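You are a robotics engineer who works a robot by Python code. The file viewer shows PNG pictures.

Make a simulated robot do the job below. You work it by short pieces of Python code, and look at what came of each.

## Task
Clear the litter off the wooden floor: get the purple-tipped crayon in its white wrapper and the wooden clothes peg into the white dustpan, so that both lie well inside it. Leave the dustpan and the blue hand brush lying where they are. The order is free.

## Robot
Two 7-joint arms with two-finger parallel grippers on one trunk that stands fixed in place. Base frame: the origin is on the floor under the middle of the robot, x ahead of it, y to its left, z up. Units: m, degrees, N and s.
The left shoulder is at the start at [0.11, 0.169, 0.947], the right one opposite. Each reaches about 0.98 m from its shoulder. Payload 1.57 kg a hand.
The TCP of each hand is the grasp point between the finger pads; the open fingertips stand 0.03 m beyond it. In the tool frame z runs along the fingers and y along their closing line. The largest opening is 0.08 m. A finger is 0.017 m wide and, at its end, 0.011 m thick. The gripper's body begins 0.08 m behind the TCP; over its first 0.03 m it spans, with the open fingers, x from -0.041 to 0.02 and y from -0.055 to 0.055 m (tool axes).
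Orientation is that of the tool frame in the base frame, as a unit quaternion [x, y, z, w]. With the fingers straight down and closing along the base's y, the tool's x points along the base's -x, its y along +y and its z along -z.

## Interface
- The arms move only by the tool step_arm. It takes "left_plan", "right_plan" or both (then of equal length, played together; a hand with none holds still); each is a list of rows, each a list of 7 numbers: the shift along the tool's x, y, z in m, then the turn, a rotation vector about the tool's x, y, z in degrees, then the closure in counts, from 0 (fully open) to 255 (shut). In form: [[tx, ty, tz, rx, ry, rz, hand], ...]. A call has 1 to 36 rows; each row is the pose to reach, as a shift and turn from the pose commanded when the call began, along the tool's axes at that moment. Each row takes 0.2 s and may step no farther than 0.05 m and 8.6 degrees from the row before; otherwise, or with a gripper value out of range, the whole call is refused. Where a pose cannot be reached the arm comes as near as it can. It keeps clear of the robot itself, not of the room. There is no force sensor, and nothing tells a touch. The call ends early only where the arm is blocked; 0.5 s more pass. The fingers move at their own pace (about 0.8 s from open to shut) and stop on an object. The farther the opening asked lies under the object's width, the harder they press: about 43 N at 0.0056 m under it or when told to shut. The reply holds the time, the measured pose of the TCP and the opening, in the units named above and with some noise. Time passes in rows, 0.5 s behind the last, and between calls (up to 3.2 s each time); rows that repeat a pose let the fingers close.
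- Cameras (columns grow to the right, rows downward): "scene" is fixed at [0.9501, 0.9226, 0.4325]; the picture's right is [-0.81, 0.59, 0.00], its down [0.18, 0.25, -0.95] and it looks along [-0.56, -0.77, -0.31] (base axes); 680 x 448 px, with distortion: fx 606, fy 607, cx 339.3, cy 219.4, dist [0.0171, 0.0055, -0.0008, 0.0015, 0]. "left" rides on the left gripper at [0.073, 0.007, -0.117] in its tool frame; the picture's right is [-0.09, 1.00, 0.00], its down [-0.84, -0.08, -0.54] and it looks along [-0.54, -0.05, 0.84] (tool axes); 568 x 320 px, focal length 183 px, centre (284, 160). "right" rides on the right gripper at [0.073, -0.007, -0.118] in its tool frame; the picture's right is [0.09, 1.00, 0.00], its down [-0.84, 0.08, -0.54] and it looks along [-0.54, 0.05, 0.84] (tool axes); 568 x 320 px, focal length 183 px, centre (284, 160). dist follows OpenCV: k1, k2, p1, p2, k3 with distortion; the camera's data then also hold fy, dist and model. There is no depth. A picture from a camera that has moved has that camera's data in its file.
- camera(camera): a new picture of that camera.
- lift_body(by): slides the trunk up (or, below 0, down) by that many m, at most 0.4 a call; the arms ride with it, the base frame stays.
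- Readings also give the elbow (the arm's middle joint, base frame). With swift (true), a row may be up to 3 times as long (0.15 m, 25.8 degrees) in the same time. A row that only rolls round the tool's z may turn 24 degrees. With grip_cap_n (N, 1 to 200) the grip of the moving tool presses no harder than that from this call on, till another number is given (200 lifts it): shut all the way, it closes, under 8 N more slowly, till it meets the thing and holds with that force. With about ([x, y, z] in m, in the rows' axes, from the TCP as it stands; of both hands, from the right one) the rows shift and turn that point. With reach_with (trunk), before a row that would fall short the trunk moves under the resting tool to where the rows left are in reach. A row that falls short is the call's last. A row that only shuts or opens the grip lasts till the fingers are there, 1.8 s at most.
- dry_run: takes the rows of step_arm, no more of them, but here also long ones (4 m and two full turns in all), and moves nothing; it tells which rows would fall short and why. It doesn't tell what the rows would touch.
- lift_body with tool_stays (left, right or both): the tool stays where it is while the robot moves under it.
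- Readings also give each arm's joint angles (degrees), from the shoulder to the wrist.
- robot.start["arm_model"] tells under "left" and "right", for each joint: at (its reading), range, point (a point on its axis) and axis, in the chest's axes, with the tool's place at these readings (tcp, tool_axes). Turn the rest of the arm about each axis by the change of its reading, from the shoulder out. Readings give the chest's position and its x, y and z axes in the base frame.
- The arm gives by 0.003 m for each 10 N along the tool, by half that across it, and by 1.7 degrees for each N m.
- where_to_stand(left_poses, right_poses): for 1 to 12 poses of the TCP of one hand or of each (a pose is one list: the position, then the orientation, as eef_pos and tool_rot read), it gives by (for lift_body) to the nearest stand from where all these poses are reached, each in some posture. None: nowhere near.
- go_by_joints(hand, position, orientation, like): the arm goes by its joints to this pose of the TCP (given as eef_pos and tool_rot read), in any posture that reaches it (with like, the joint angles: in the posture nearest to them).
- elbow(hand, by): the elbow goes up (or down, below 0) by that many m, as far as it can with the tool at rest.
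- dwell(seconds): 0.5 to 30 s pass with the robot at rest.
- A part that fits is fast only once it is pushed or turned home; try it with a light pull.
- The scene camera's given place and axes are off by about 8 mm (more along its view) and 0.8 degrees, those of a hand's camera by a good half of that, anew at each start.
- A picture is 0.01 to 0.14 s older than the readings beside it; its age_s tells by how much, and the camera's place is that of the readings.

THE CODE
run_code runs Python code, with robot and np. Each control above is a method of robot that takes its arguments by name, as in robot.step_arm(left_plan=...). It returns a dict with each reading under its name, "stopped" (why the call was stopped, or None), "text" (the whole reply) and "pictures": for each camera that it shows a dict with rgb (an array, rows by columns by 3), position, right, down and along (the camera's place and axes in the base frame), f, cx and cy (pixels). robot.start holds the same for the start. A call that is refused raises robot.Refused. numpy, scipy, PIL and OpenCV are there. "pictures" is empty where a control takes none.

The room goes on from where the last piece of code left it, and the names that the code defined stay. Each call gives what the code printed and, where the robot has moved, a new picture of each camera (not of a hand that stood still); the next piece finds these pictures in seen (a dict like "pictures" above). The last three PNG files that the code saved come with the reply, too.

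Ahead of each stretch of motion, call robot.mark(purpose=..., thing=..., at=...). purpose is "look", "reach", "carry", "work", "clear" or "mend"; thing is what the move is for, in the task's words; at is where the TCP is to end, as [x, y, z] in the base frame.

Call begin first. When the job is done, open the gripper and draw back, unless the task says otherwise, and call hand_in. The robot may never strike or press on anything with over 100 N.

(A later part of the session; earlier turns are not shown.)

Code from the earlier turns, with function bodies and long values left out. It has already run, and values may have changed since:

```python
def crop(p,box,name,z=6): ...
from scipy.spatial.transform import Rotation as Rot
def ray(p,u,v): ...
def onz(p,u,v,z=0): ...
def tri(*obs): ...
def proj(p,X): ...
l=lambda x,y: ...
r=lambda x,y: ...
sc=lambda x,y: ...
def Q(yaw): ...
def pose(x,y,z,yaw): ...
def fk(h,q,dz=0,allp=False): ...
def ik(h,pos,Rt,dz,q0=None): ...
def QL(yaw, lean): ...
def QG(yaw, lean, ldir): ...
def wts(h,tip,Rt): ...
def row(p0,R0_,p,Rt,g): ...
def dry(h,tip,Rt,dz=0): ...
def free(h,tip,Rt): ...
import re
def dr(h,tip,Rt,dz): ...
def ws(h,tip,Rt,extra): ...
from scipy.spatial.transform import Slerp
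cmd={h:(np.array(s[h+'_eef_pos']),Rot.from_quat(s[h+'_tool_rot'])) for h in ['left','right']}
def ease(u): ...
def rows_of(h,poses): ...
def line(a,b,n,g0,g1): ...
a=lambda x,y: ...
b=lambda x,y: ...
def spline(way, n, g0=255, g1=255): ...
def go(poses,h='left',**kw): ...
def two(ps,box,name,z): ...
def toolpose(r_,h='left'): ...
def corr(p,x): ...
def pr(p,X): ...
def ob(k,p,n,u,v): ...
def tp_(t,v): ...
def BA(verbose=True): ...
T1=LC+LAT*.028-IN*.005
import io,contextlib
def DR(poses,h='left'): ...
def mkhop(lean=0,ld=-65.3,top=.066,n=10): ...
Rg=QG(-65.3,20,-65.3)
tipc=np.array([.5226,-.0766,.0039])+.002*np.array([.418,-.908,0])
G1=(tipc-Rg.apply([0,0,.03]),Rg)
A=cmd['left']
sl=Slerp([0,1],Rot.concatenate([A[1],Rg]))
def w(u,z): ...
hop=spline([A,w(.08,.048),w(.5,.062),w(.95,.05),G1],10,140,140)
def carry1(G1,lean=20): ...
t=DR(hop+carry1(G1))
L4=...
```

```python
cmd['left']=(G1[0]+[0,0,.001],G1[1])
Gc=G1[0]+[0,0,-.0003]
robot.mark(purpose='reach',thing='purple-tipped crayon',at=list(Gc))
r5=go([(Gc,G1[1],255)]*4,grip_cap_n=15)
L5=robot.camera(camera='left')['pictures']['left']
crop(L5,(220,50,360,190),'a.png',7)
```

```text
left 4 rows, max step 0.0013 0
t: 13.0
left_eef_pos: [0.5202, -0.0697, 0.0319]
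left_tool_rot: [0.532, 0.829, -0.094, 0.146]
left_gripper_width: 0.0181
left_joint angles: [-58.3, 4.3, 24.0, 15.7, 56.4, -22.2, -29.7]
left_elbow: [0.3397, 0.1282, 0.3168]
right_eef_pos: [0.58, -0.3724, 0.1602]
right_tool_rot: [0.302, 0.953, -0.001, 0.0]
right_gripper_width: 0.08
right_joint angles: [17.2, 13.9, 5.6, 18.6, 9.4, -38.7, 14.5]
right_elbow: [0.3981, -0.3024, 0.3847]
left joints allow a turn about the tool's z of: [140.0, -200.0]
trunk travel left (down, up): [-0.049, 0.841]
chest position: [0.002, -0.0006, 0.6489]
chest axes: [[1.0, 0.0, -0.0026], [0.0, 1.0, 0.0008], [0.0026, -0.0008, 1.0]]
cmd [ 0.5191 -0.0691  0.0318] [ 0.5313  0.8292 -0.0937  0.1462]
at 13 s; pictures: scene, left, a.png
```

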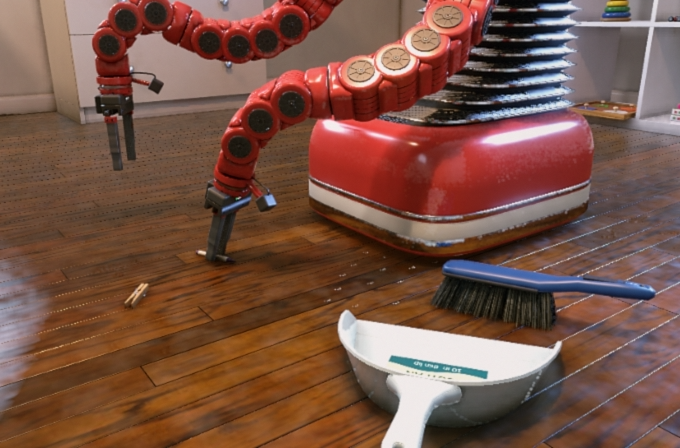

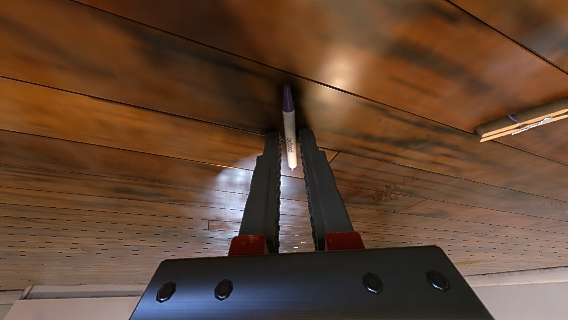

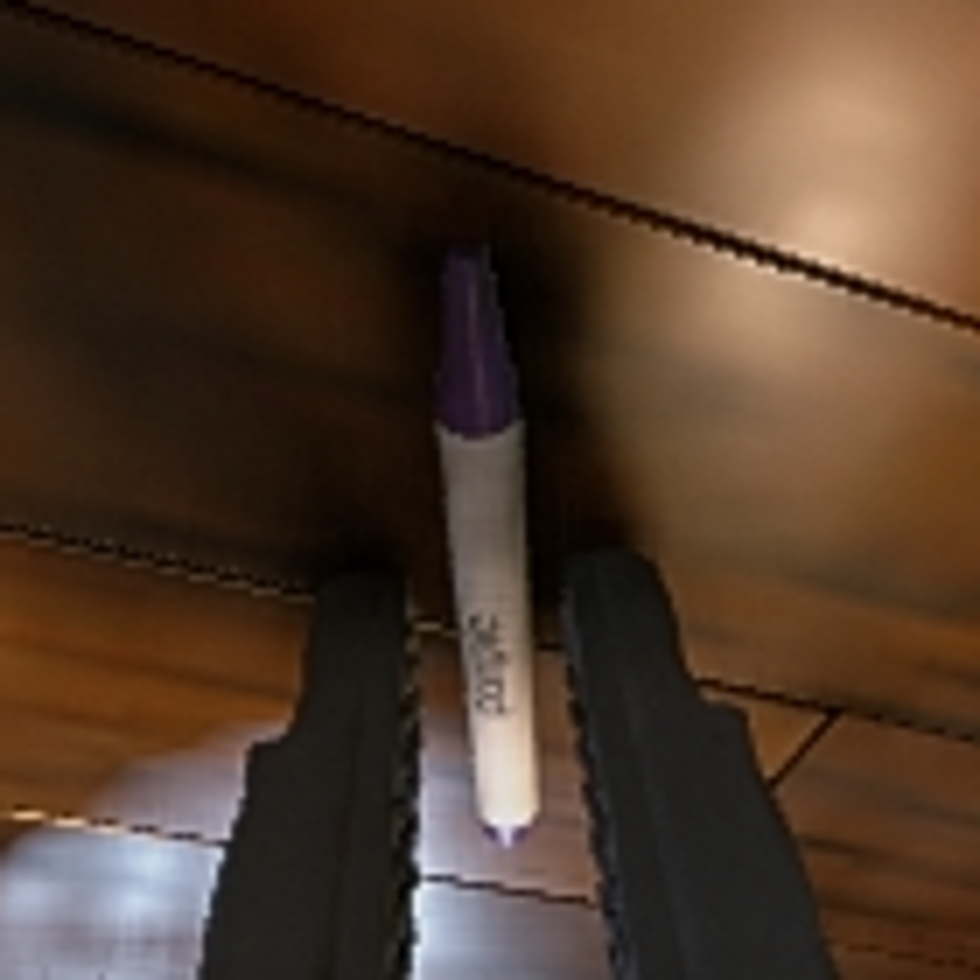

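```python
r5=robot.step_arm(left_plan=[[0,0,0,0,0,0,255]])
print(r5['text'])
L5=robot.camera(camera='left')['pictures']['left']
crop(L5,(220,50,360,190),'a.png',7)
```

```text
t: 14.1
left_eef_pos: [0.519, -0.07, 0.0322]
left_tool_rot: [0.532, 0.829, -0.093, 0.145]
left_gripper_width: 0.0067
left_joint angles: [-58.3, 4.4, 24.0, 15.6, 56.3, -22.3, -29.7]
left_elbow: [0.3388, 0.1296, 0.3171]
right_eef_pos: [0.58, -0.3724, 0.1602]
right_tool_rot: [0.302, 0.953, -0.001, 0.0]
right_gripper_width: 0.08
right_joint angles: [17.2, 13.9, 5.6, 18.6, 9.4, -38.7, 14.5]
right_elbow: [0.3981, -0.3024, 0.3847]
left joints allow a turn about the tool's z of: [140.0, -200.0]
trunk travel left (down, up): [-0.049, 0.841]
chest position: [0.002, -0.0006, 0.6489]
chest axes: [[1.0, 0.0, -0.0026], [0.0, 1.0, 0.0008], [0.0026, -0.0008, 1.0]]
at 14 s; pictures: scene, left, a.png
```

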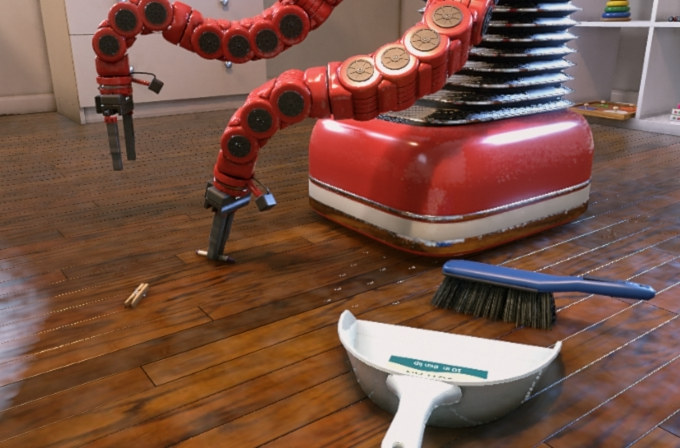

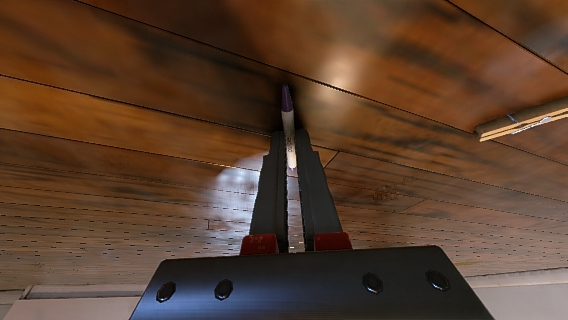

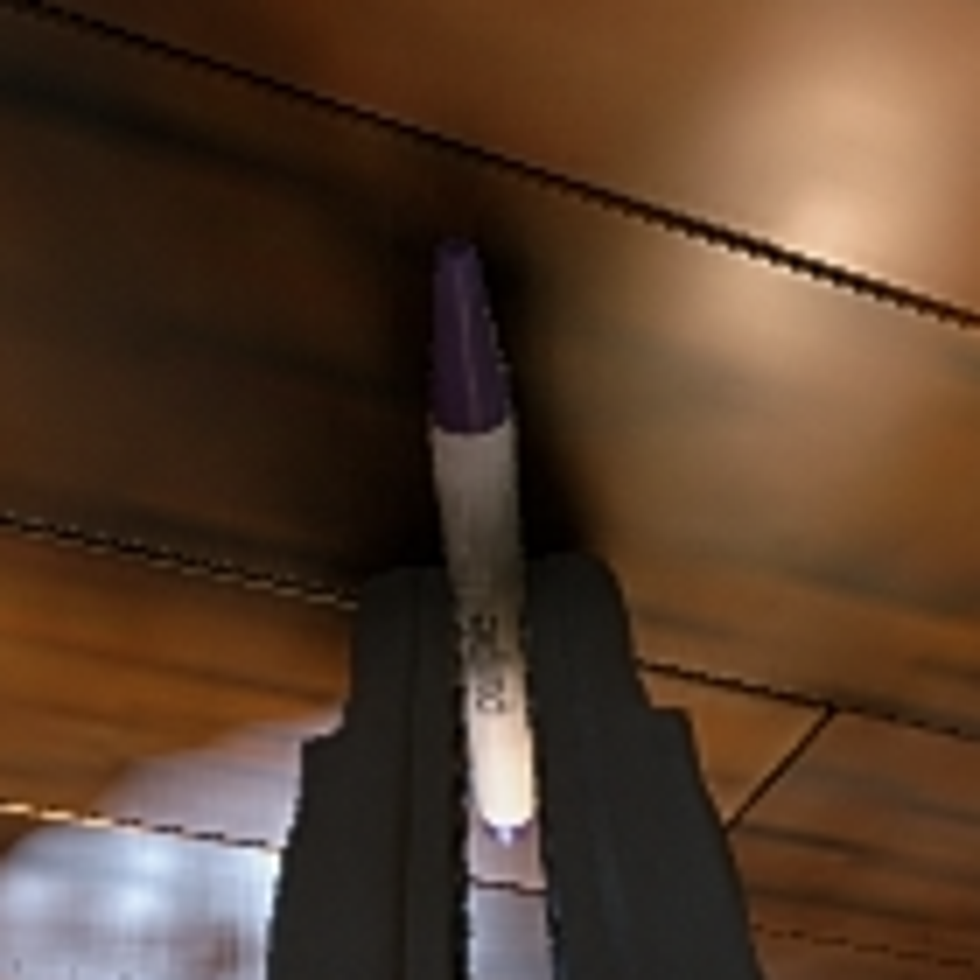

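```python
def Tp(tip,yaw,lean=20,ld=None):
    Rr=QG(yaw,lean,yaw if ld is None else ld); return (np.array(tip,float)-Rr.apply([0,0,.03]),Rr)
way=[cmd['left'],Tp(tipc+[0,.008,.043],-62),Tp([.53,.03,.092],-44),Tp([.515,.28,.105],2),Tp(T1+[.003,-.03,.08],32),Tp(T1+[0,0,.022],36)]
cy=spline(way,24)
t=DR(cy); print(t)
if 'every' in t:
    robot.mark(purpose='carry',thing='purple-tipped crayon',at=list(Tp(T1+[0,0,.008],36)[0]))
    r6=go(cy)
    L6=robot.camera(camera='left')['pictures']['left']; S6=robot.camera(camera='scene')['pictures']['scene']
    crop(L6,(130,0,450,220),'a.png',4)
    crop(S6,(330,280,570,430),'c.png',5)
```

```text
every row is in reach
left 24 rows, max step 0.0407 7.38
t: 19.5
left_eef_pos: [0.4557, 0.4721, 0.0493]
left_tool_rot: [-0.305, 0.937, 0.054, 0.163]
left_gripper_width: 0.0067
left_joint angles: [10.7, 1.6, 25.8, 20.3, 44.7, -23.4, 19.6]
left_elbow: [0.2051, 0.3597, 0.3212]
right_eef_pos: [0.58, -0.3723, 0.1606]
right_tool_rot: [0.302, 0.953, -0.001, 0.0]
right_gripper_width: 0.08
right_joint angles: [17.2, 13.9, 5.7, 18.6, 9.4, -38.7, 14.5]
right_elbow: [0.3981, -0.3024, 0.3847]
left joints allow a turn about the tool's z of: [190.0, -200.0]
trunk travel left (down, up): [-0.049, 0.841]
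chest position: [0.0027, 0.0002, 0.6493]
chest axes: [[1.0, 0.0, -0.0023], [0.0, 1.0, -0.0001], [0.0023, 0.0001, 1.0]]
cmd [0.4573 0.4721 0.0502] [-0.3043  0.9366  0.0537  0.1651]
at 19 s; pictures: scene, left, a.png, c.png
```

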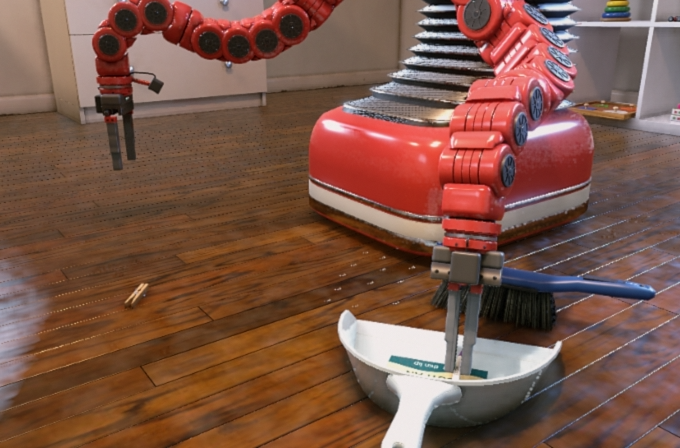

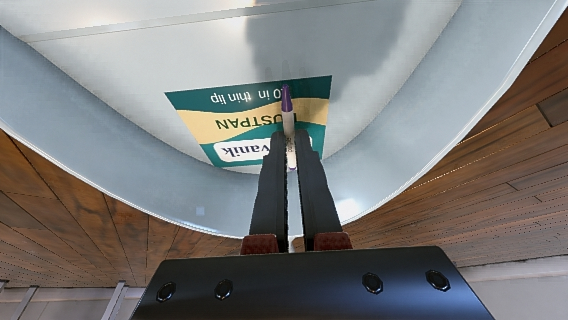

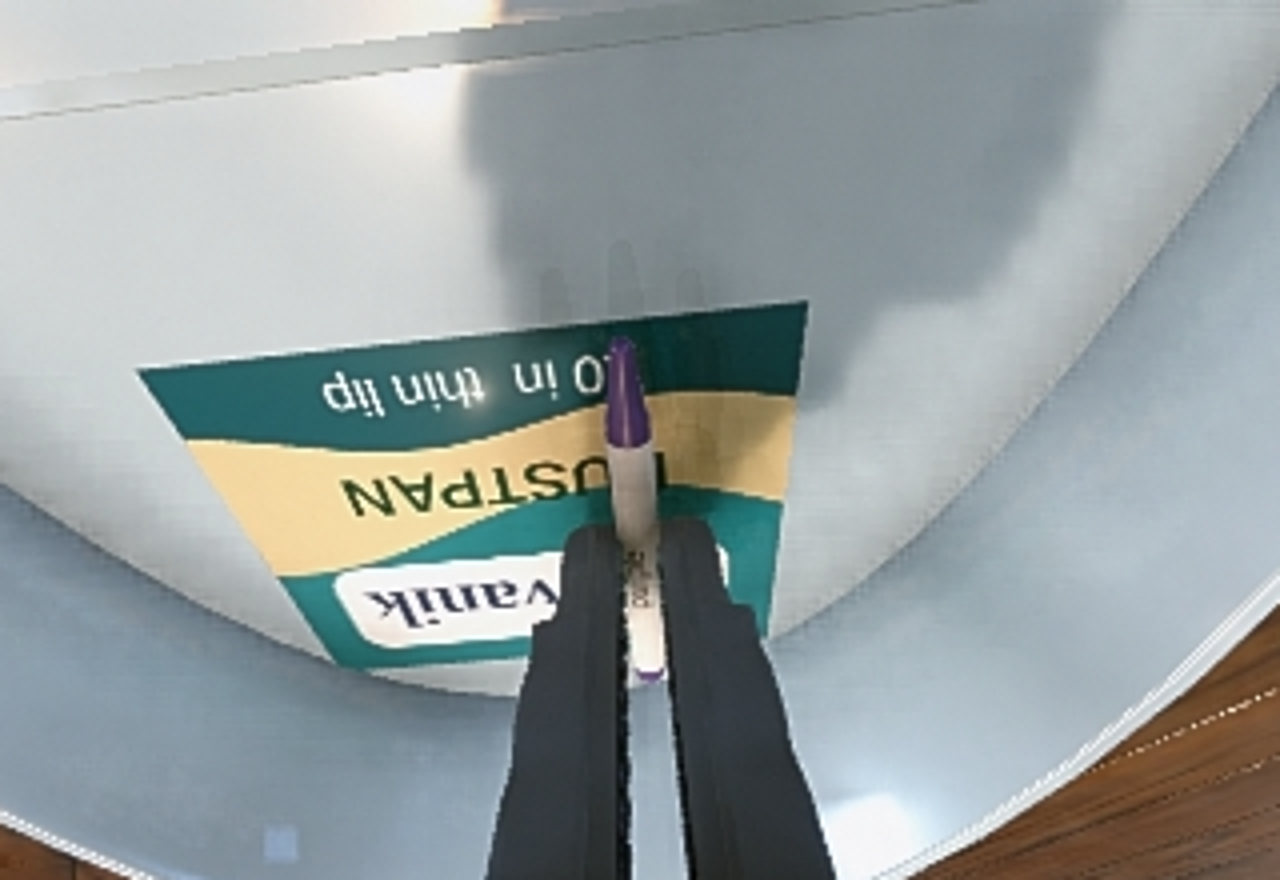

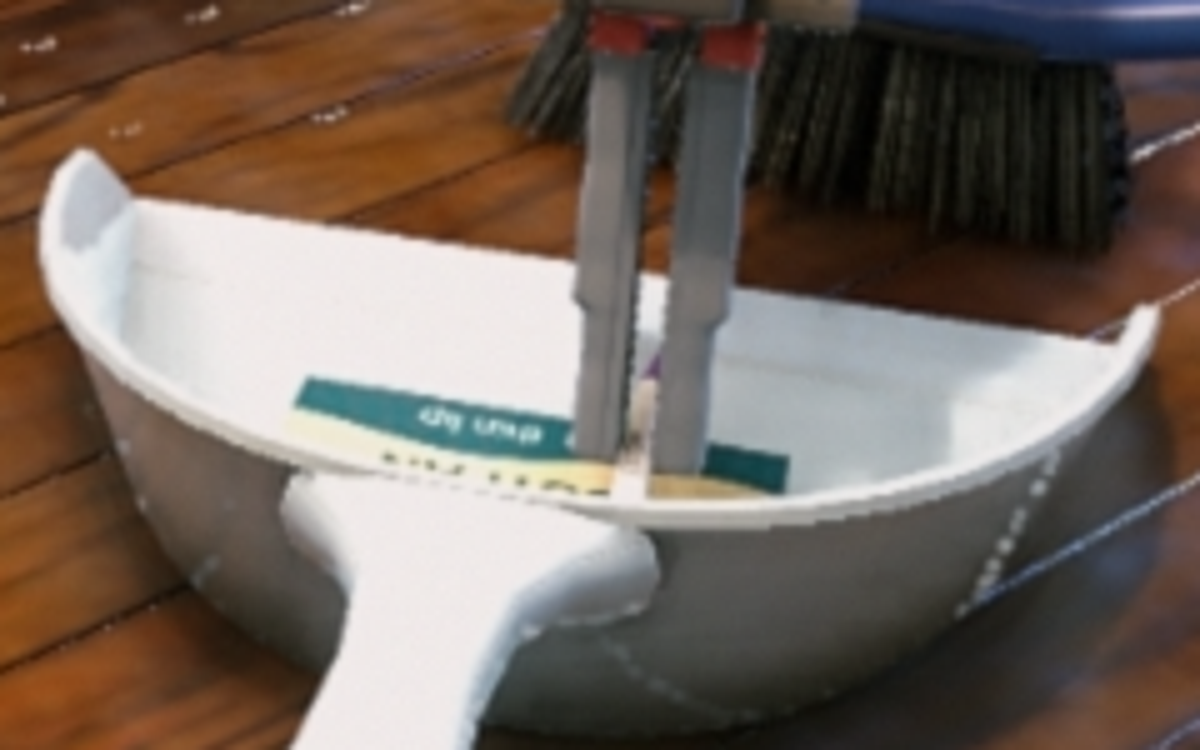

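```python
ob('L',L6,'l1',130+137/4,369/4); ob('L',L6,'l2',130+808/4,300/4); ob('L',L6,'l4',130+338/4,668/4)
ob('L',L5,'ct2',220+455/7,50+243/7) if False else None
ob('L',L4,'ct2',220+466/7,50+240/7); ob('L',L4,'cb2',220+507/7,50+826/7)
X,C=BA()
crop(L4,(465,85,568,155),'a.png',10)
```

```text
S [-0.0109  0.0014  0.0119 -0.4392 -0.127   0.0204]
L [-0.0041 -0.0002  0.0077  0.053  -0.2555  0.0532]
R [-0.0003 -0.0008 -0.0006  0.1099 -0.1991  0.131 ]
cb [ 0.4787 -0.0747  0.0046]
cb2 [ 0.5415 -0.1178  0.0044]
coil [0.6914 0.0074 0.0132]
ct [0.4395 0.0109 0.0045]
ct2 [ 0.5036 -0.0321  0.0046]
j1 [ 0.3318 -0.0262 -0.0001]
j2 [ 0.331  -0.0827 -0.    ]
l1 [0.4825 0.3791 0.0025]
l2 [0.4093 0.4794 0.0029]
l3 [0.4897 0.5368 0.0029]
l4 [0.5601 0.436  0.0033]
pj [ 0.6718 -0.022   0.0097]
pt [0.718  0.0344 0.0081]
[('S', 'cb', (0.7, 0.2)), ('S', 'ct', (0.2, -0.0)), ('S', 'cb2', (0.2, 0.1)), ('S', 'ct2', (-1.3, -0.0)), ('S', 'pj', (-0.1, -0.1)), ('S', 'pt', (-0.1, -0.1)), ('L', 'cb', (0.3, -0.5)), ('L', 'ct', (-0.1, -0.3)), ('L', 'pj', (-0.3, 0.1)), ('R', 'cb', (-0.2, -0.1)), ('R', 'pj', (0.3, -0.2)), ('R', 'pt', (0.1, 0.2)), ('L', 'cb', (0.6, 0.8)), ('L', 'ct', (0.4, 0.1)), ('L', 'pj', (0.3, 0.5)), ('L', 'pt', (-0.1, -0.2)), ('L', 'pj', (-0.1, -0.4)), ('L', 'cb2', (-0.0, -0.3)), ('L', 'coil', (-0.0, 0.1)), ('L', 'coil', (0.1, -0.1)), ('L', 'l1', (-0.3, 0.3)), ('R', 'l1', (-0.1, -0.1)), ('S', 'l1', (0.3, -0.1)), ('L', 'l2', (0.1, -0.3)), ('S', 'l2', (-0.0, 0.1)), ('L', 'l3', (-0.1, -0.2)), ('R', 'l3', (0.1, 0.3)), ('L', 'l4', (-0.4, -0.1)), ('R', 'l4', (-0.0, -0.0)), ('L', 'j1', (1.1, 0.1)), ('L', 'j1', (-0.4, -0.0)), ('L', 'j2', (0.4, 0.5)), ('L', 'j2', (-0.2, -0.3)), ('L', 'l1', (0.0, 0.0)), ('L', 'l2', (-0.1, 0.1)), ('L', 'l4', (0.1, 0.1)), ('L', 'ct2', (-0.1, -0.2)), ('L', 'cb2', (0.1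, 0.5))]
[-0.2  0.1 -0.1 -0.1 -0.3 -0.2 -0.2 -1.1 -0.1  0.4 -0.5  0.1 -0.2  0.1
  0.5 -0.2  0.4  0.7  0.1  0.1  0.2  0.8 -0.7 -0.8]
at 19 s; pictures: a.png
```

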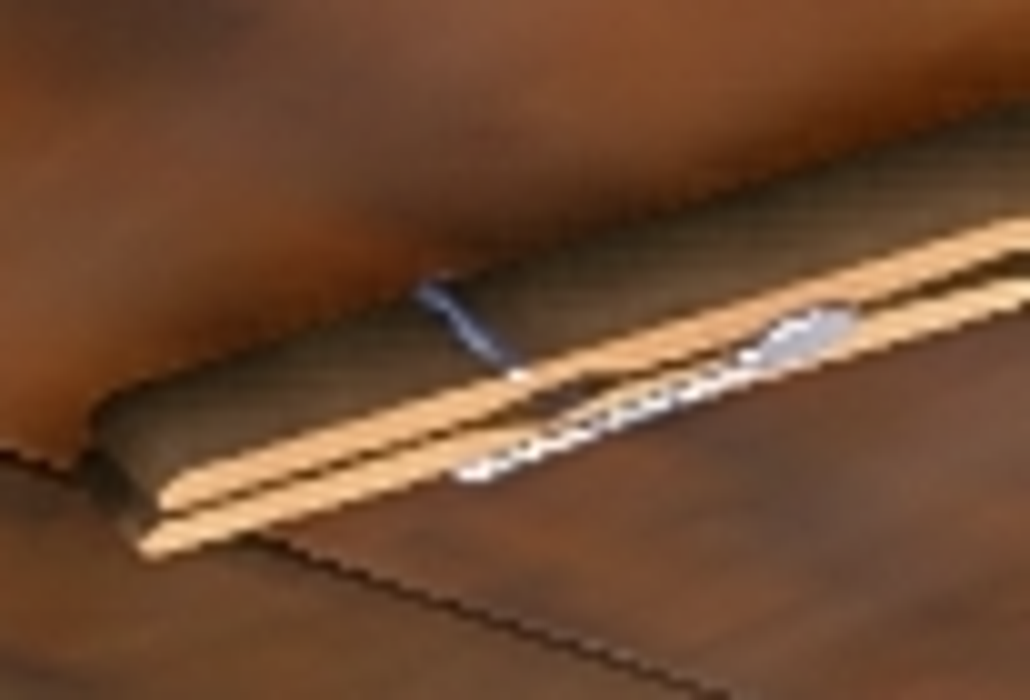

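```python
A=cmd['left']; B=(np.array([A[0][0],A[0][1],.0363]),A[1])
robot.mark(purpose='carry',thing='purple-tipped crayon',at=list(B[0]))
r7=go(line(A,B,4,255,255))
if r7['left_eef_pos'][2]<.038:
    robot.mark(purpose='clear',thing='purple-tipped crayon',at=list(B[0]))
    r7=go([(B[0],B[1],150)])
L7=robot.camera(camera='left')['pictures']['left']
crop(L7,(130,0,450,220),'a.png',4)
```

```text
left 4 rows, max step 0.0049 0
t: 20.6
left_eef_pos: [0.4582, 0.4715, 0.0371]
left_tool_rot: [-0.305, 0.937, 0.054, 0.163]
left_gripper_width: 0.0067
left_joint angles: [9.2, 1.7, 25.0, 19.2, 43.6, -22.6, 18.4]
left_elbow: [0.2112, 0.356, 0.313]
right_eef_pos: [0.58, -0.3722, 0.1605]
right_tool_rot: [0.302, 0.953, -0.001, 0.0]
right_gripper_width: 0.08
right_joint angles: [17.2, 13.9, 5.7, 18.6, 9.4, -38.7, 14.5]
right_elbow: [0.3985, -0.3005, 0.3829]
left joints allow a turn about the tool's z of: [190.0, -200.0]
trunk travel left (down, up): [-0.049, 0.841]
chest position: [0.0027, 0.0002, 0.6493]
chest axes: [[1.0, 0.0, -0.0023], [0.0, 1.0, -0.0001], [0.0023, 0.0001, 1.0]]
cmd [0.4573 0.4721 0.0363] [-0.3043  0.9366  0.0537  0.1651]
left 1 rows, max step 0 0
t: 21.4
left_eef_pos: [0.4565, 0.4728, 0.0362]
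left_tool_rot: [-0.306, 0.936, 0.051, 0.165]
left_gripper_width: 0.0327
left_joint angles: [9.6, 1.6, 25.0, 19.3, 44.2, -22.4, 18.1]
left_elbow: [0.2087, 0.3591, 0.3131]
right_eef_pos: [0.58, -0.3723, 0.1605]
right_tool_rot: [0.302, 0.953, -0.001, 0.0]
right_gripper_width: 0.08
right_joint angles: [17.2, 13.9, 5.7, 18.6, 9.4, -38.7, 14.5]
right_elbow: [0.3985, -0.3005, 0.3829]
left joints allow a turn about the tool's z of: [190.0, -200.0]
trunk travel left (down, up): [-0.049, 0.841]
chest position: [0.0027, 0.0002, 0.6493]
chest axes: [[1.0, 0.0, -0.0023], [0.0, 1.0, -0.0001], [0.0023, 0.0001, 1.0]]
cmd [0.4573 0.4721 0.0363] [-0.3043  0.9366  0.0537  0.1651]
at 21 s; pictures: scene, left, a.png
```

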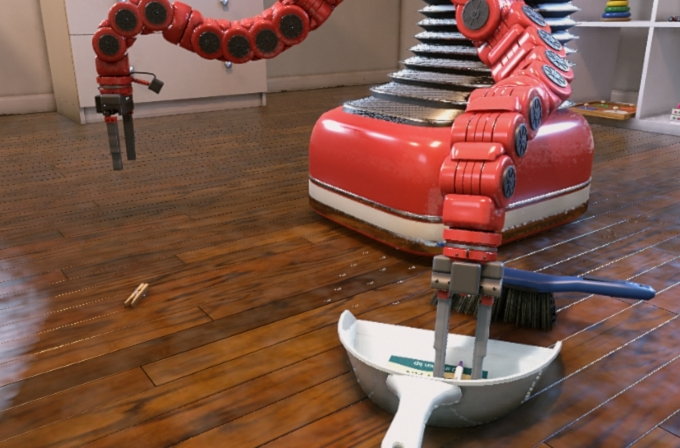

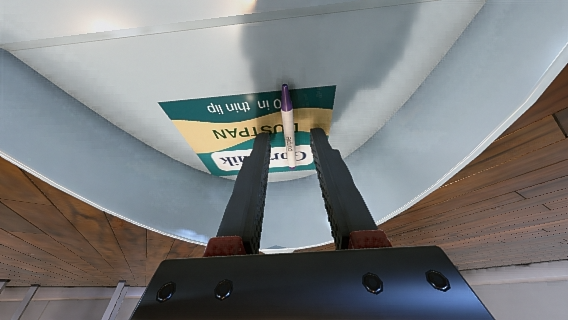

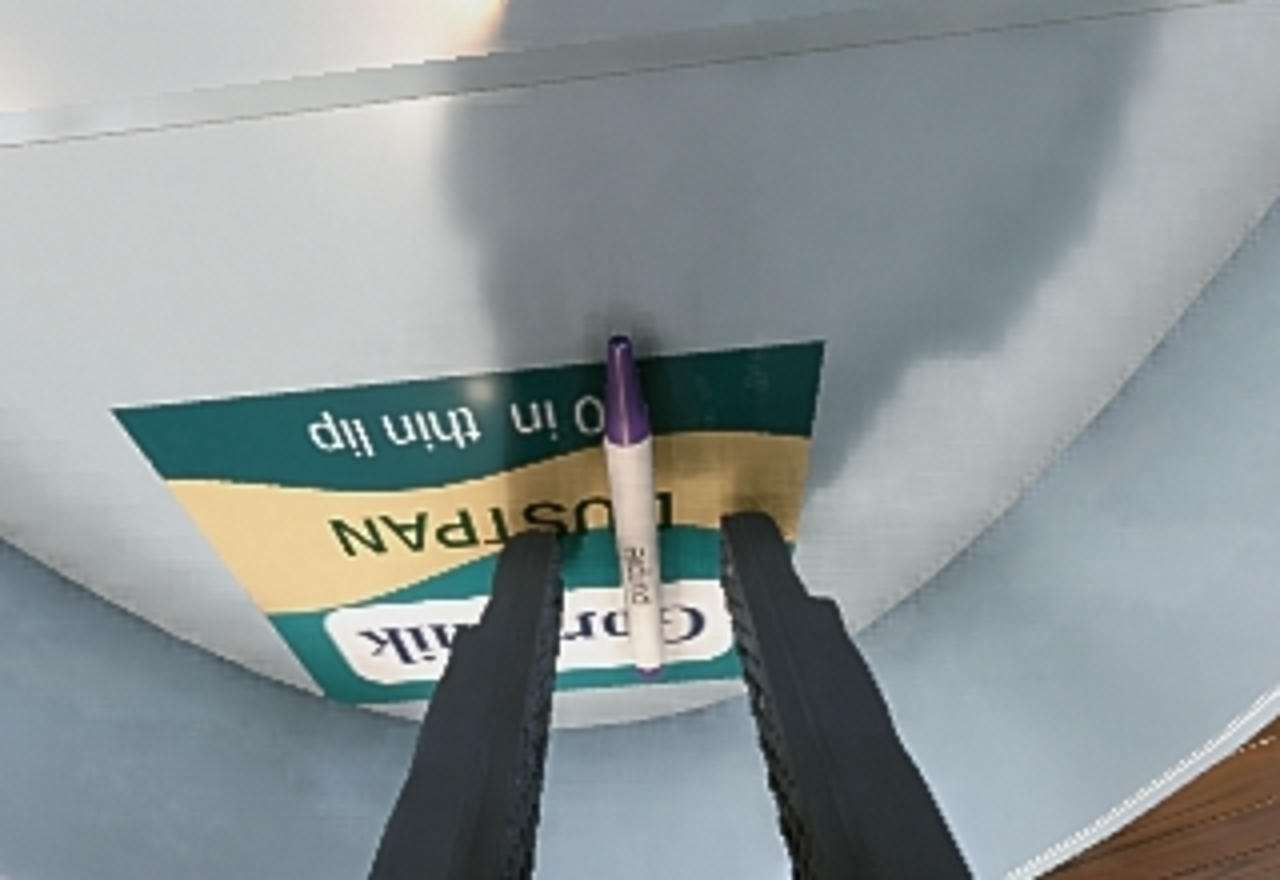

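```python
PEG=(X['pj']+X['pt'])/2; PD=(X['pt']-X['pj'])*[1,1,0]; PD/=np.linalg.norm(PD); print(PEG,np.degrees(np.arctan2(PD[1],PD[0])))
PG=PEG-PD*.004; PG[2]=0
def topeg(yaw,lean,ld,z,n=22,g=140):
    A=cmd['left']; tipA=A[0]+A[1].apply([0,0,.03])
    way=[A,Tp(tipA+[0,-.002,.05],36),Tp(tipA+[.018,-.045,.095],36),Tp([.56,.29,.112],36,21,34),Tp([.665,.09,max(z+.02,.09)],(36+3*yaw)/4,(20+3*lean)/4,(36+3*ld)/4),Tp(PG+[0,0,z],yaw,lean,ld)]
    return spline(way,n,150,g)
def short(t):
    if 'every' in t: return 'ok'
    m=re.search(r'row (\d+): (.*?); short by ([\d.]+) m and ([\d.]+)',t); return m.group(1)+':'+m.group(3)+('*' if 'meet' in t else '')
for yaw,ld in [(50,50),(45,45),(40,40),(35,35),(30,30),(50,35),(45,35),(45,30),(50,30),(40,30)]:
    out=[]
    for lean in [20,25,30,35]:
        pth=topeg(yaw,lean,ld,.075)
        out.append((lean,short(DR(pth+[(*Tp(PG+[0,0,z],yaw,lean,ld),140) for z in [.062,.053,.043,.033,.023,.013,.004]]))))
    print(yaw,ld,out)
```

```text
[0.6949 0.0062 0.0089] 50.64936730817563
50 50 [(20, '20:0.007'), (25, '20:0.005'), (30, '20:0.006'), (35, '20:0.009')]
45 45 [(20, '21:0.005'), (25, '22:0.006'), (30, '22:0.005'), (35, '21:0.003')]
40 40 [(20, '23:0.013'), (25, '23:0.005'), (30, '24:0.009'), (35, '24:0.009')]
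35 35 [(20, '24:0.009'), (25, '25:0.007'), (30, '26:0.01'), (35, '26:0.01')]
30 30 [(20, '25:0.005'), (25, '27:0.012'), (30, '27:0.007'), (35, '28:0.012')]
50 35 [(20, '24:0.008'), (25, '25:0.008'), (30, '26:0.01'), (35, '26:0.01')]
45 35 [(20, '24:0.008'), (25, '25:0.008'), (30, '26:0.01'), (35, '26:0.01')]
45 30 [(20, '25:0.006'), (25, '27:0.011'), (30, '27:0.007'), (35, '28:0.011')]
50 30 [(20, '25:0.005'), (25, '27:0.011'), (30, '27:0.007'), (35, '28:0.012')]
40 30 [(20, '25:0.007'), (25, '27:0.011'), (30, '27:0.005'), (35, '27:0.003')]
at 21 s; pictures: scene
```

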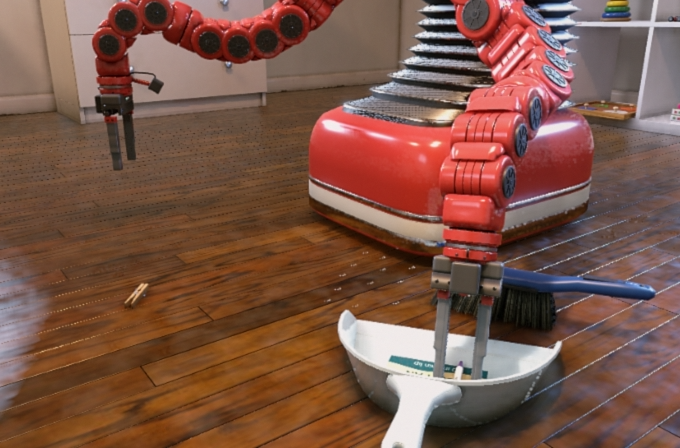

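```python
YW,LN,LD=43,25,32
Rp_=QG(YW,LN,LD)
print('axes',Rp_.as_matrix().T,'closing dir',np.degrees(np.arctan2(*Rp_.apply([0,1,0])[1::-1])))
for wd in [.032,.011]:
    print(wd,[round(Rp_.apply([x,y,0])[2],4) for x in [.0085,-.0085] for y in [-wd/2-.011,-wd/2,wd/2,wd/2+.011]])
PG=PEG-PD*.001; PG[2]=0
pth=topeg(YW,LN,LD,.061,22,150)
t=DR(pth+[(*Tp(PG+[0,0,z],YW,LN,LD),150) for z in [.054,.048]]); print(t)
if 'every' in t:
    robot.mark(purpose='reach',thing='wooden clothes peg',at=list(Tp(PG+[0,0,.0065],YW,LN,LD)[0]))
    r8=go(pth)
    L8=robot.camera(camera='left')['pictures']['left']; S8=robot.camera(camera='scene')['pictures']['scene']
    crop(L8,(220,40,360,180),'a.png',7)
    crop(S8,(100,220,200,320),'c.png',9)
```

```text
axes [[-0.6534 -0.6333 -0.4149]
 [-0.6668  0.7408 -0.0806]
 [ 0.3584  0.224  -0.9063]] closing dir 131.99118705540565
0.032 [np.float64(-0.0013), np.float64(-0.0022), np.float64(-0.0048), np.float64(-0.0057), np.float64(0.0057), np.float64(0.0048), np.float64(0.0022), np.float64(0.0013)]
0.011 [np.float64(-0.0022), np.float64(-0.0031), np.float64(-0.004), np.float64(-0.0049), np.float64(0.0049), np.float64(0.004), np.float64(0.0031), np.float64(0.0022)]
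every row is in reach
left 22 rows, max step 0.0392 1.24
t: 26.4
left_eef_pos: [0.6834, -0.0029, 0.0875]
left_tool_rot: [-0.359, 0.908, 0.04, 0.213]
left_gripper_width: 0.0327
left_joint angles: [-43.7, 20.5, 10.6, 1.6, -13.3, -18.8, 75.4]
left_elbow: [0.4286, -0.0054, 0.4045]
right_eef_pos: [0.5799, -0.3731, 0.1593]
right_tool_rot: [0.302, 0.953, -0.001, 0.0]
right_gripper_width: 0.08
right_joint angles: [17.2, 13.8, 5.7, 18.6, 9.4, -38.6, 14.5]
right_elbow: [0.3986, -0.3039, 0.3861]
left joints allow a turn about the tool's z of: [260.0, -90.0]
trunk travel left (down, up): [-0.049, 0.841]
chest position: [0.001, -0.0003, 0.6511]
chest axes: [[1.0, -0.0001, -0.003], [0.0001, 1.0, 0.0011], [0.003, -0.0011, 1.0]]
cmd [ 0.6835 -0.0013  0.0882] [-0.3578  0.9084  0.0394  0.2128]
at 26 s; pictures: scene, left, a.png, c.png
```

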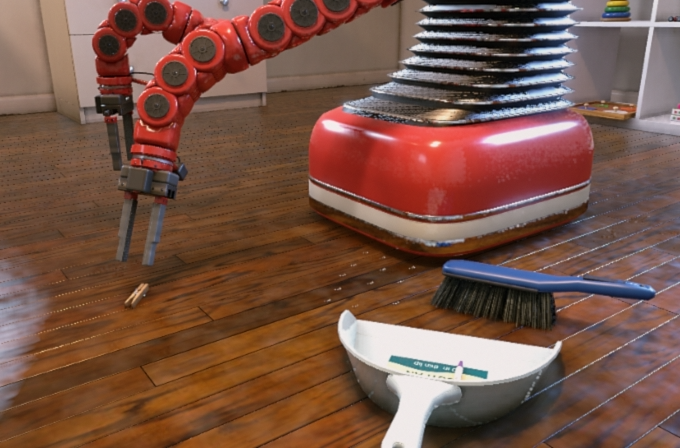

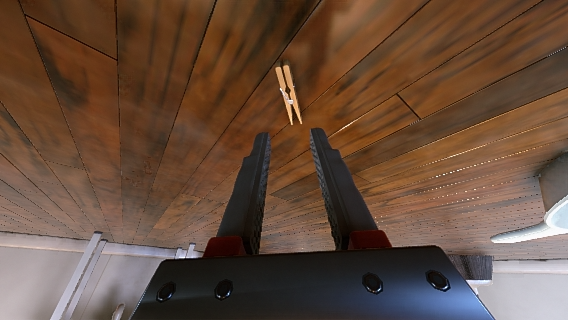

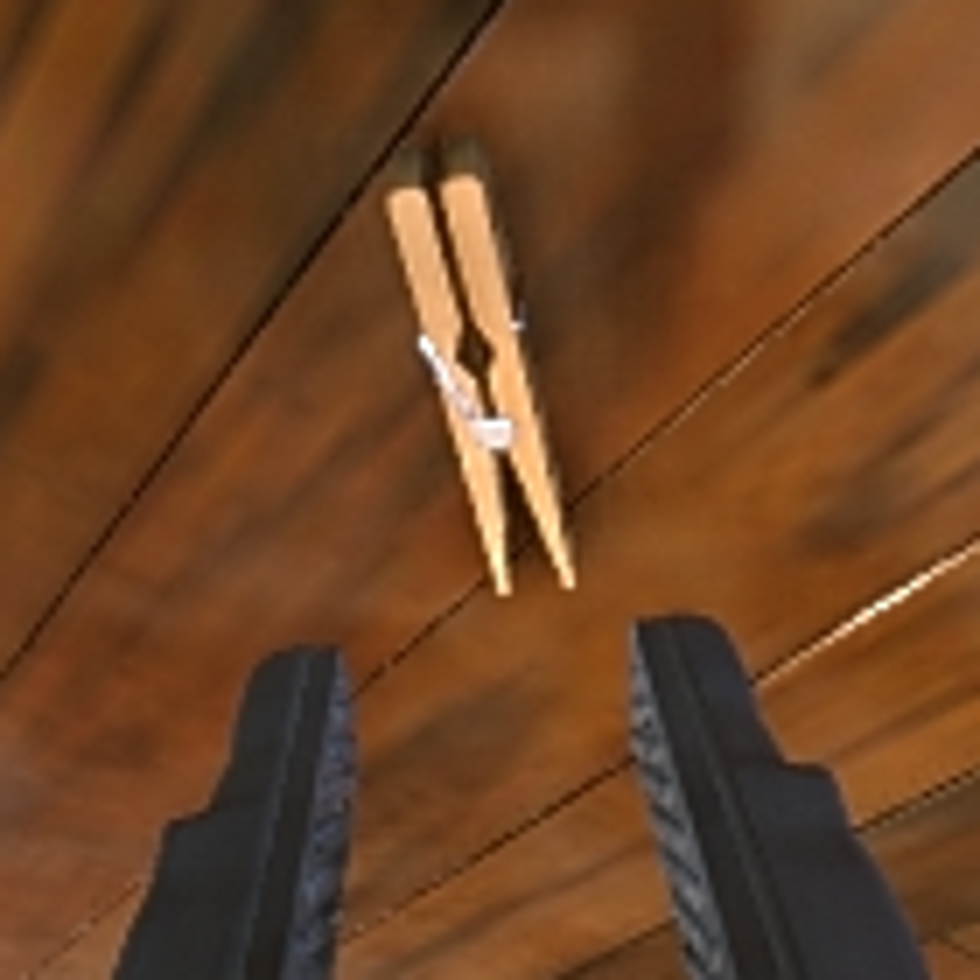

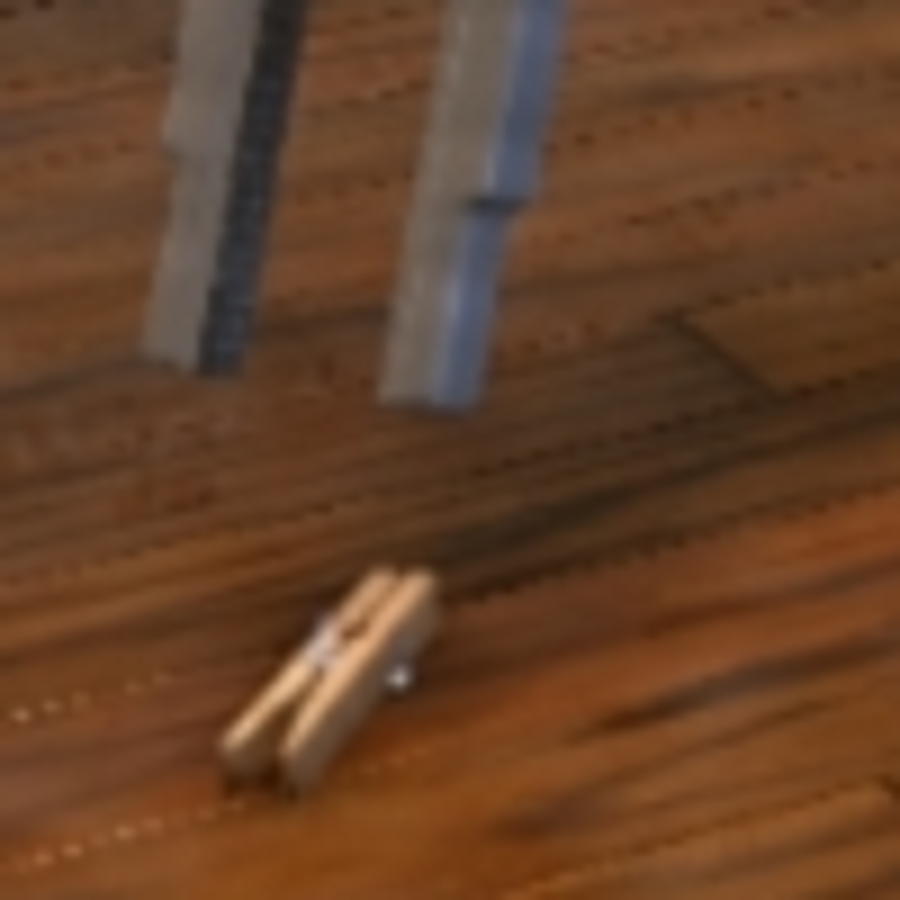

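```python
ob('L',L8,'pj',220+434/7,40+182/7); ob('L',L8,'pt',220+537/7,40+592/7)
X,C=BA(False)
print(X['pj'],X['pt'])
Lc=corr(L8,C['L']); print(onz(Lc,220+434/7,40+182/7,.0105),onz(Lc,220+537/7,40+592/7,.0105),'coil',onz(Lc,220+493/7,40+434/7,.0115))
t8=toolpose(r8); tip8=tp_(t8,[0,0,.03]); mid=(X['pj']+X['pt'])/2
print('tip',tip8,'peg mid',mid,'lateral',(mid-tip8)[:2]@np.array([-PD[1],PD[0]]),'along',(mid-tip8)@PD)
if abs((mid-tip8)[:2]@np.array([-PD[1],PD[0]]))<.004:
    robot.mark(purpose='reach',thing='wooden clothes peg',at=list(Tp(PG+[0,0,.0065],YW,LN,LD)[0]))
    r9=robot.lift_body(by=-.048); print(r9['text'])
    L9=robot.camera(camera='left')['pictures']['left']; S9=robot.camera(camera='scene')['pictures']['scene']
    crop(L9,(220,40,360,180),'a.png',7)
    crop(S9,(100,220,200,320),'c.png',9)
```

```text
[ 0.6722 -0.0226  0.0096] [0.7188 0.0336 0.0079]
[ 0.6717 -0.023   0.0105] [0.7173 0.0318 0.0105] coil [0.6959 0.0053 0.0115]
tip [0.6941 0.0039 0.0603] peg mid [0.6955 0.0055 0.0087] lateral -4.03022134669934e-05 along 0.0021494741104151746
t: 27.7
left_eef_pos: [0.6837, -0.0023, 0.0405]
left_tool_rot: [-0.359, 0.908, 0.04, 0.212]
left_gripper_width: 0.0327
left_joint angles: [-43.8, 20.6, 10.7, 1.2, -13.6, -18.5, 75.6]
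left_elbow: [0.4304, -0.0078, 0.3577]
right_eef_pos: [0.5799, -0.3721, 0.1122]
right_tool_rot: [0.302, 0.953, -0.001, 0.0]
right_gripper_width: 0.08
right_joint angles: [17.4, 13.8, 5.5, 18.5, 9.1, -38.6, 14.4]
right_elbow: [0.3984, -0.3045, 0.3397]
trunk travel left (down, up): [-0.001, 0.889]
chest position: [0.0026, -0.0006, 0.6034]
chest axes: [[1.0, 0.0, -0.003], [0.0, 1.0, 0.0011], [0.003, -0.0011, 1.0]]
at 28 s; pictures: scene, right, left, a.png, c.png
```

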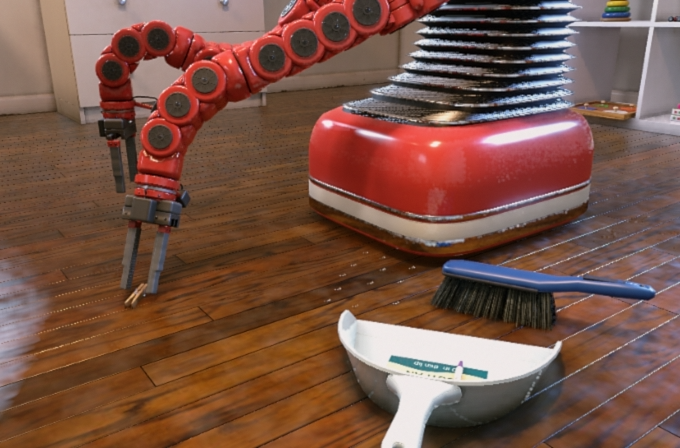

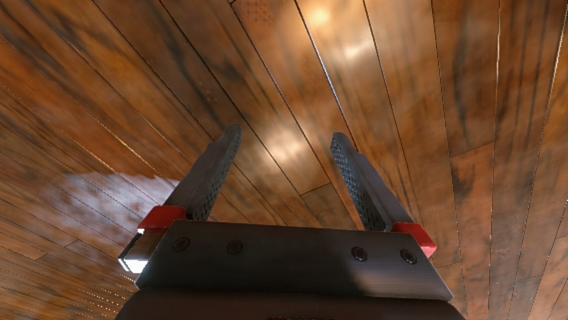

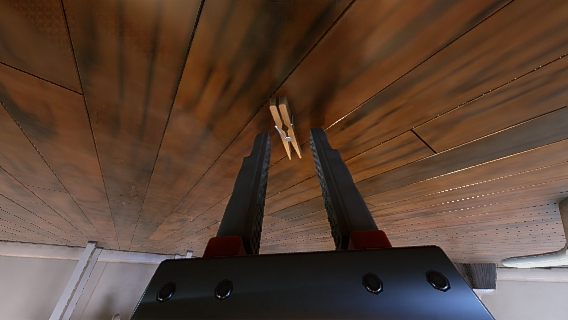

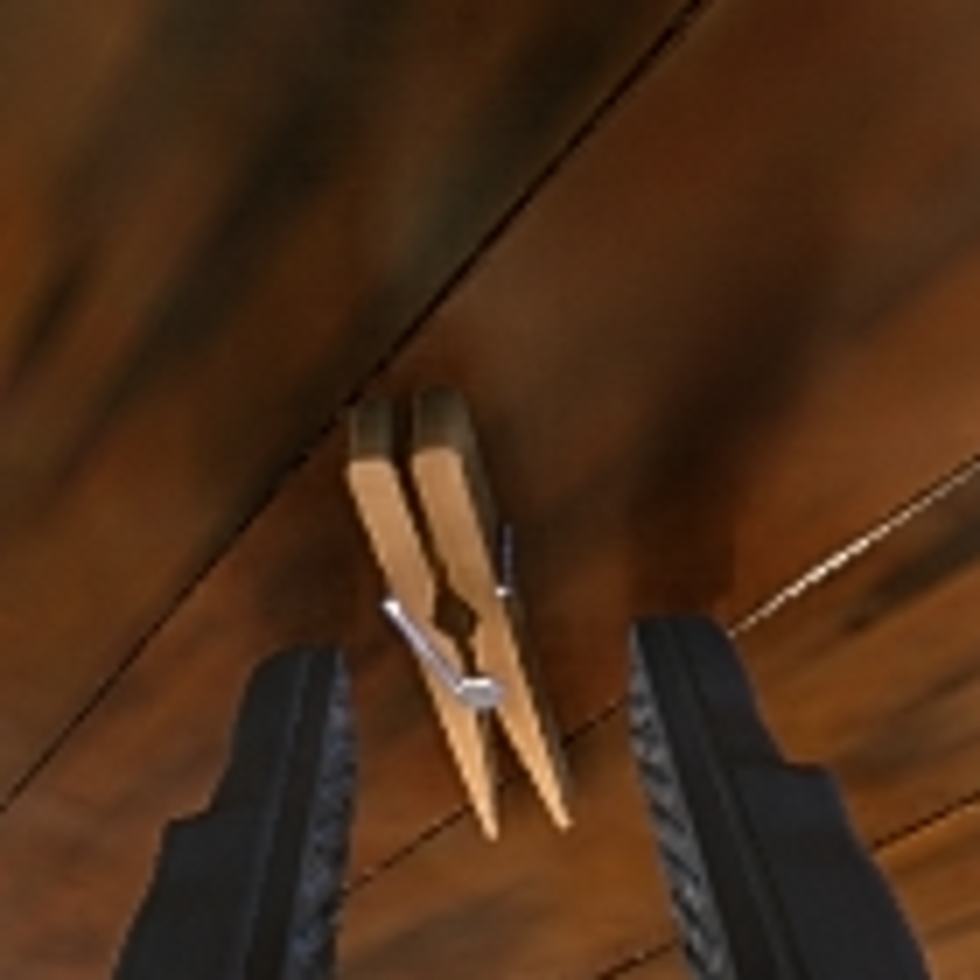

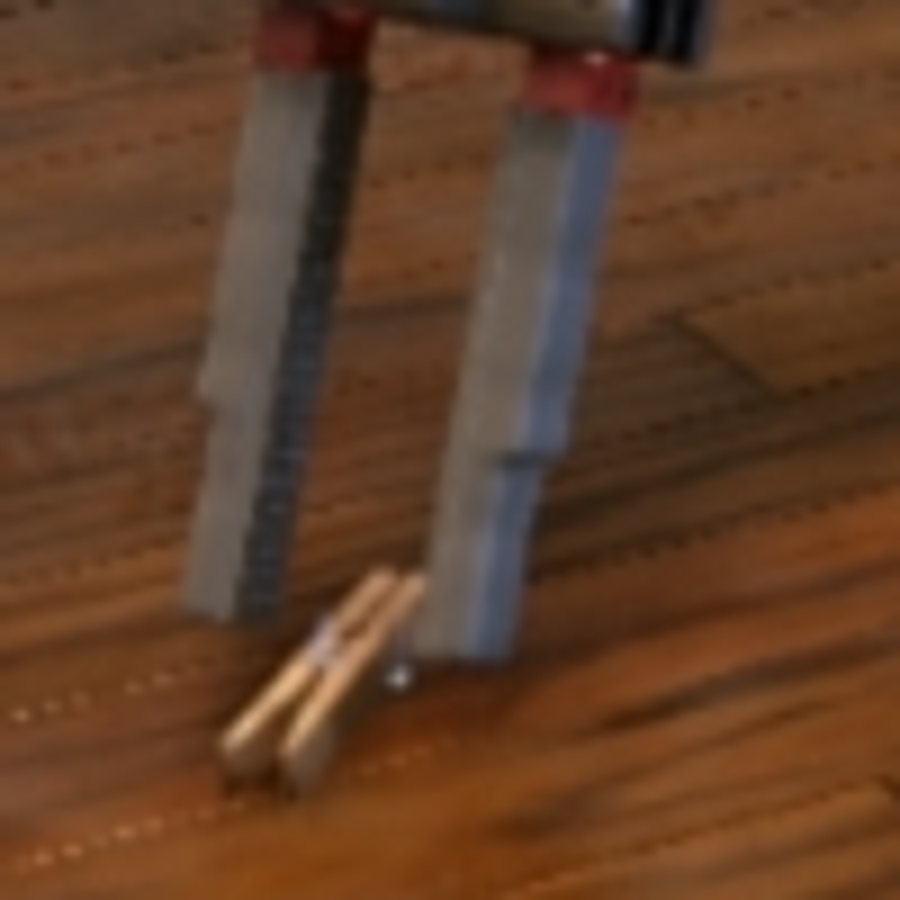

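```python
cmd['left']=(cmd['left'][0]+[0,0,-.048],cmd['left'][1])
A=cmd['left']; B=(A[0]+PD*.0015+[0,0,-.007],A[1])
dn=line(A,B,3,150,170)
t=DR(dn); print(t)
if 'every' in t:
    robot.mark(purpose='reach',thing='wooden clothes peg',at=list(B[0]))
    r10=go(dn)
    if r10['left_eef_pos'][2]<.0355:
        r10=robot.step_arm(left_plan=[[0,0,0,0,0,0,255]],grip_cap_n=15); print(r10['text'])
    L10=robot.camera(camera='left')['pictures']['left']; S10=robot.camera(camera='scene')['pictures']['scene']
    crop(L10,(220,40,360,180),'a.png',7)
    crop(S10,(100,220,200,320),'c.png',9)
```

```text
every row is in reach
left 3 rows, max step 0.0036 0
t: 30.2
left_eef_pos: [0.6842, -0.0032, 0.0335]
left_tool_rot: [-0.359, 0.908, 0.041, 0.212]
left_gripper_width: 0.0268
left_joint angles: [-41.6, 20.7, 9.3, 1.2, -15.3, -18.5, 76.6]
left_elbow: [0.4301, -0.0039, 0.3551]
right_eef_pos: [0.5802, -0.372, 0.1122]
right_tool_rot: [0.302, 0.953, -0.001, 0.001]
right_gripper_width: 0.08
right_joint angles: [17.5, 13.9, 5.5, 18.8, 9.2, -38.9, 14.5]
right_elbow: [0.3988, -0.305, 0.3351]
left joints allow a turn about the tool's z of: [260.0, -90.0]
trunk travel left (down, up): [-0.001, 0.889]
chest position: [0.0004, 0.0001, 0.5992]
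chest axes: [[1.0, 0.0001, -0.003], [-0.0001, 1.0, 0.0011], [0.003, -0.0011, 1.0]]
cmd [ 0.6845 -0.0002  0.0332] [-0.3578  0.9084  0.0394  0.2128]
t: 32.0
left_eef_pos: [0.683, -0.0011, 0.0337]
left_tool_rot: [-0.359, 0.908, 0.041, 0.212]
left_gripper_width: 0.0113
left_joint angles: [-41.7, 20.7, 9.4, 1.1, -15.4, -18.4, 76.5]
left_elbow: [0.4301, -0.0039, 0.3551]
right_eef_pos: [0.58, -0.372, 0.112]
right_tool_rot: [0.302, 0.953, -0.001, 0.0]
right_gripper_width: 0.08
right_joint angles: [17.4, 13.9, 5.5, 18.7, 9.2, -38.9, 14.5]
right_elbow: [0.3988, -0.305, 0.3351]
left joints allow a turn about the tool's z of: [260.0, -90.0]
trunk travel left (down, up): [-0.001, 0.889]
chest position: [0.0004, 0.0001, 0.5992]
chest axes: [[1.0, 0.0, -0.003], [0.0, 1.0, 0.0011], [0.003, -0.0011, 1.0]]
at 32 s; pictures: scene, left, a.png, c.png
```

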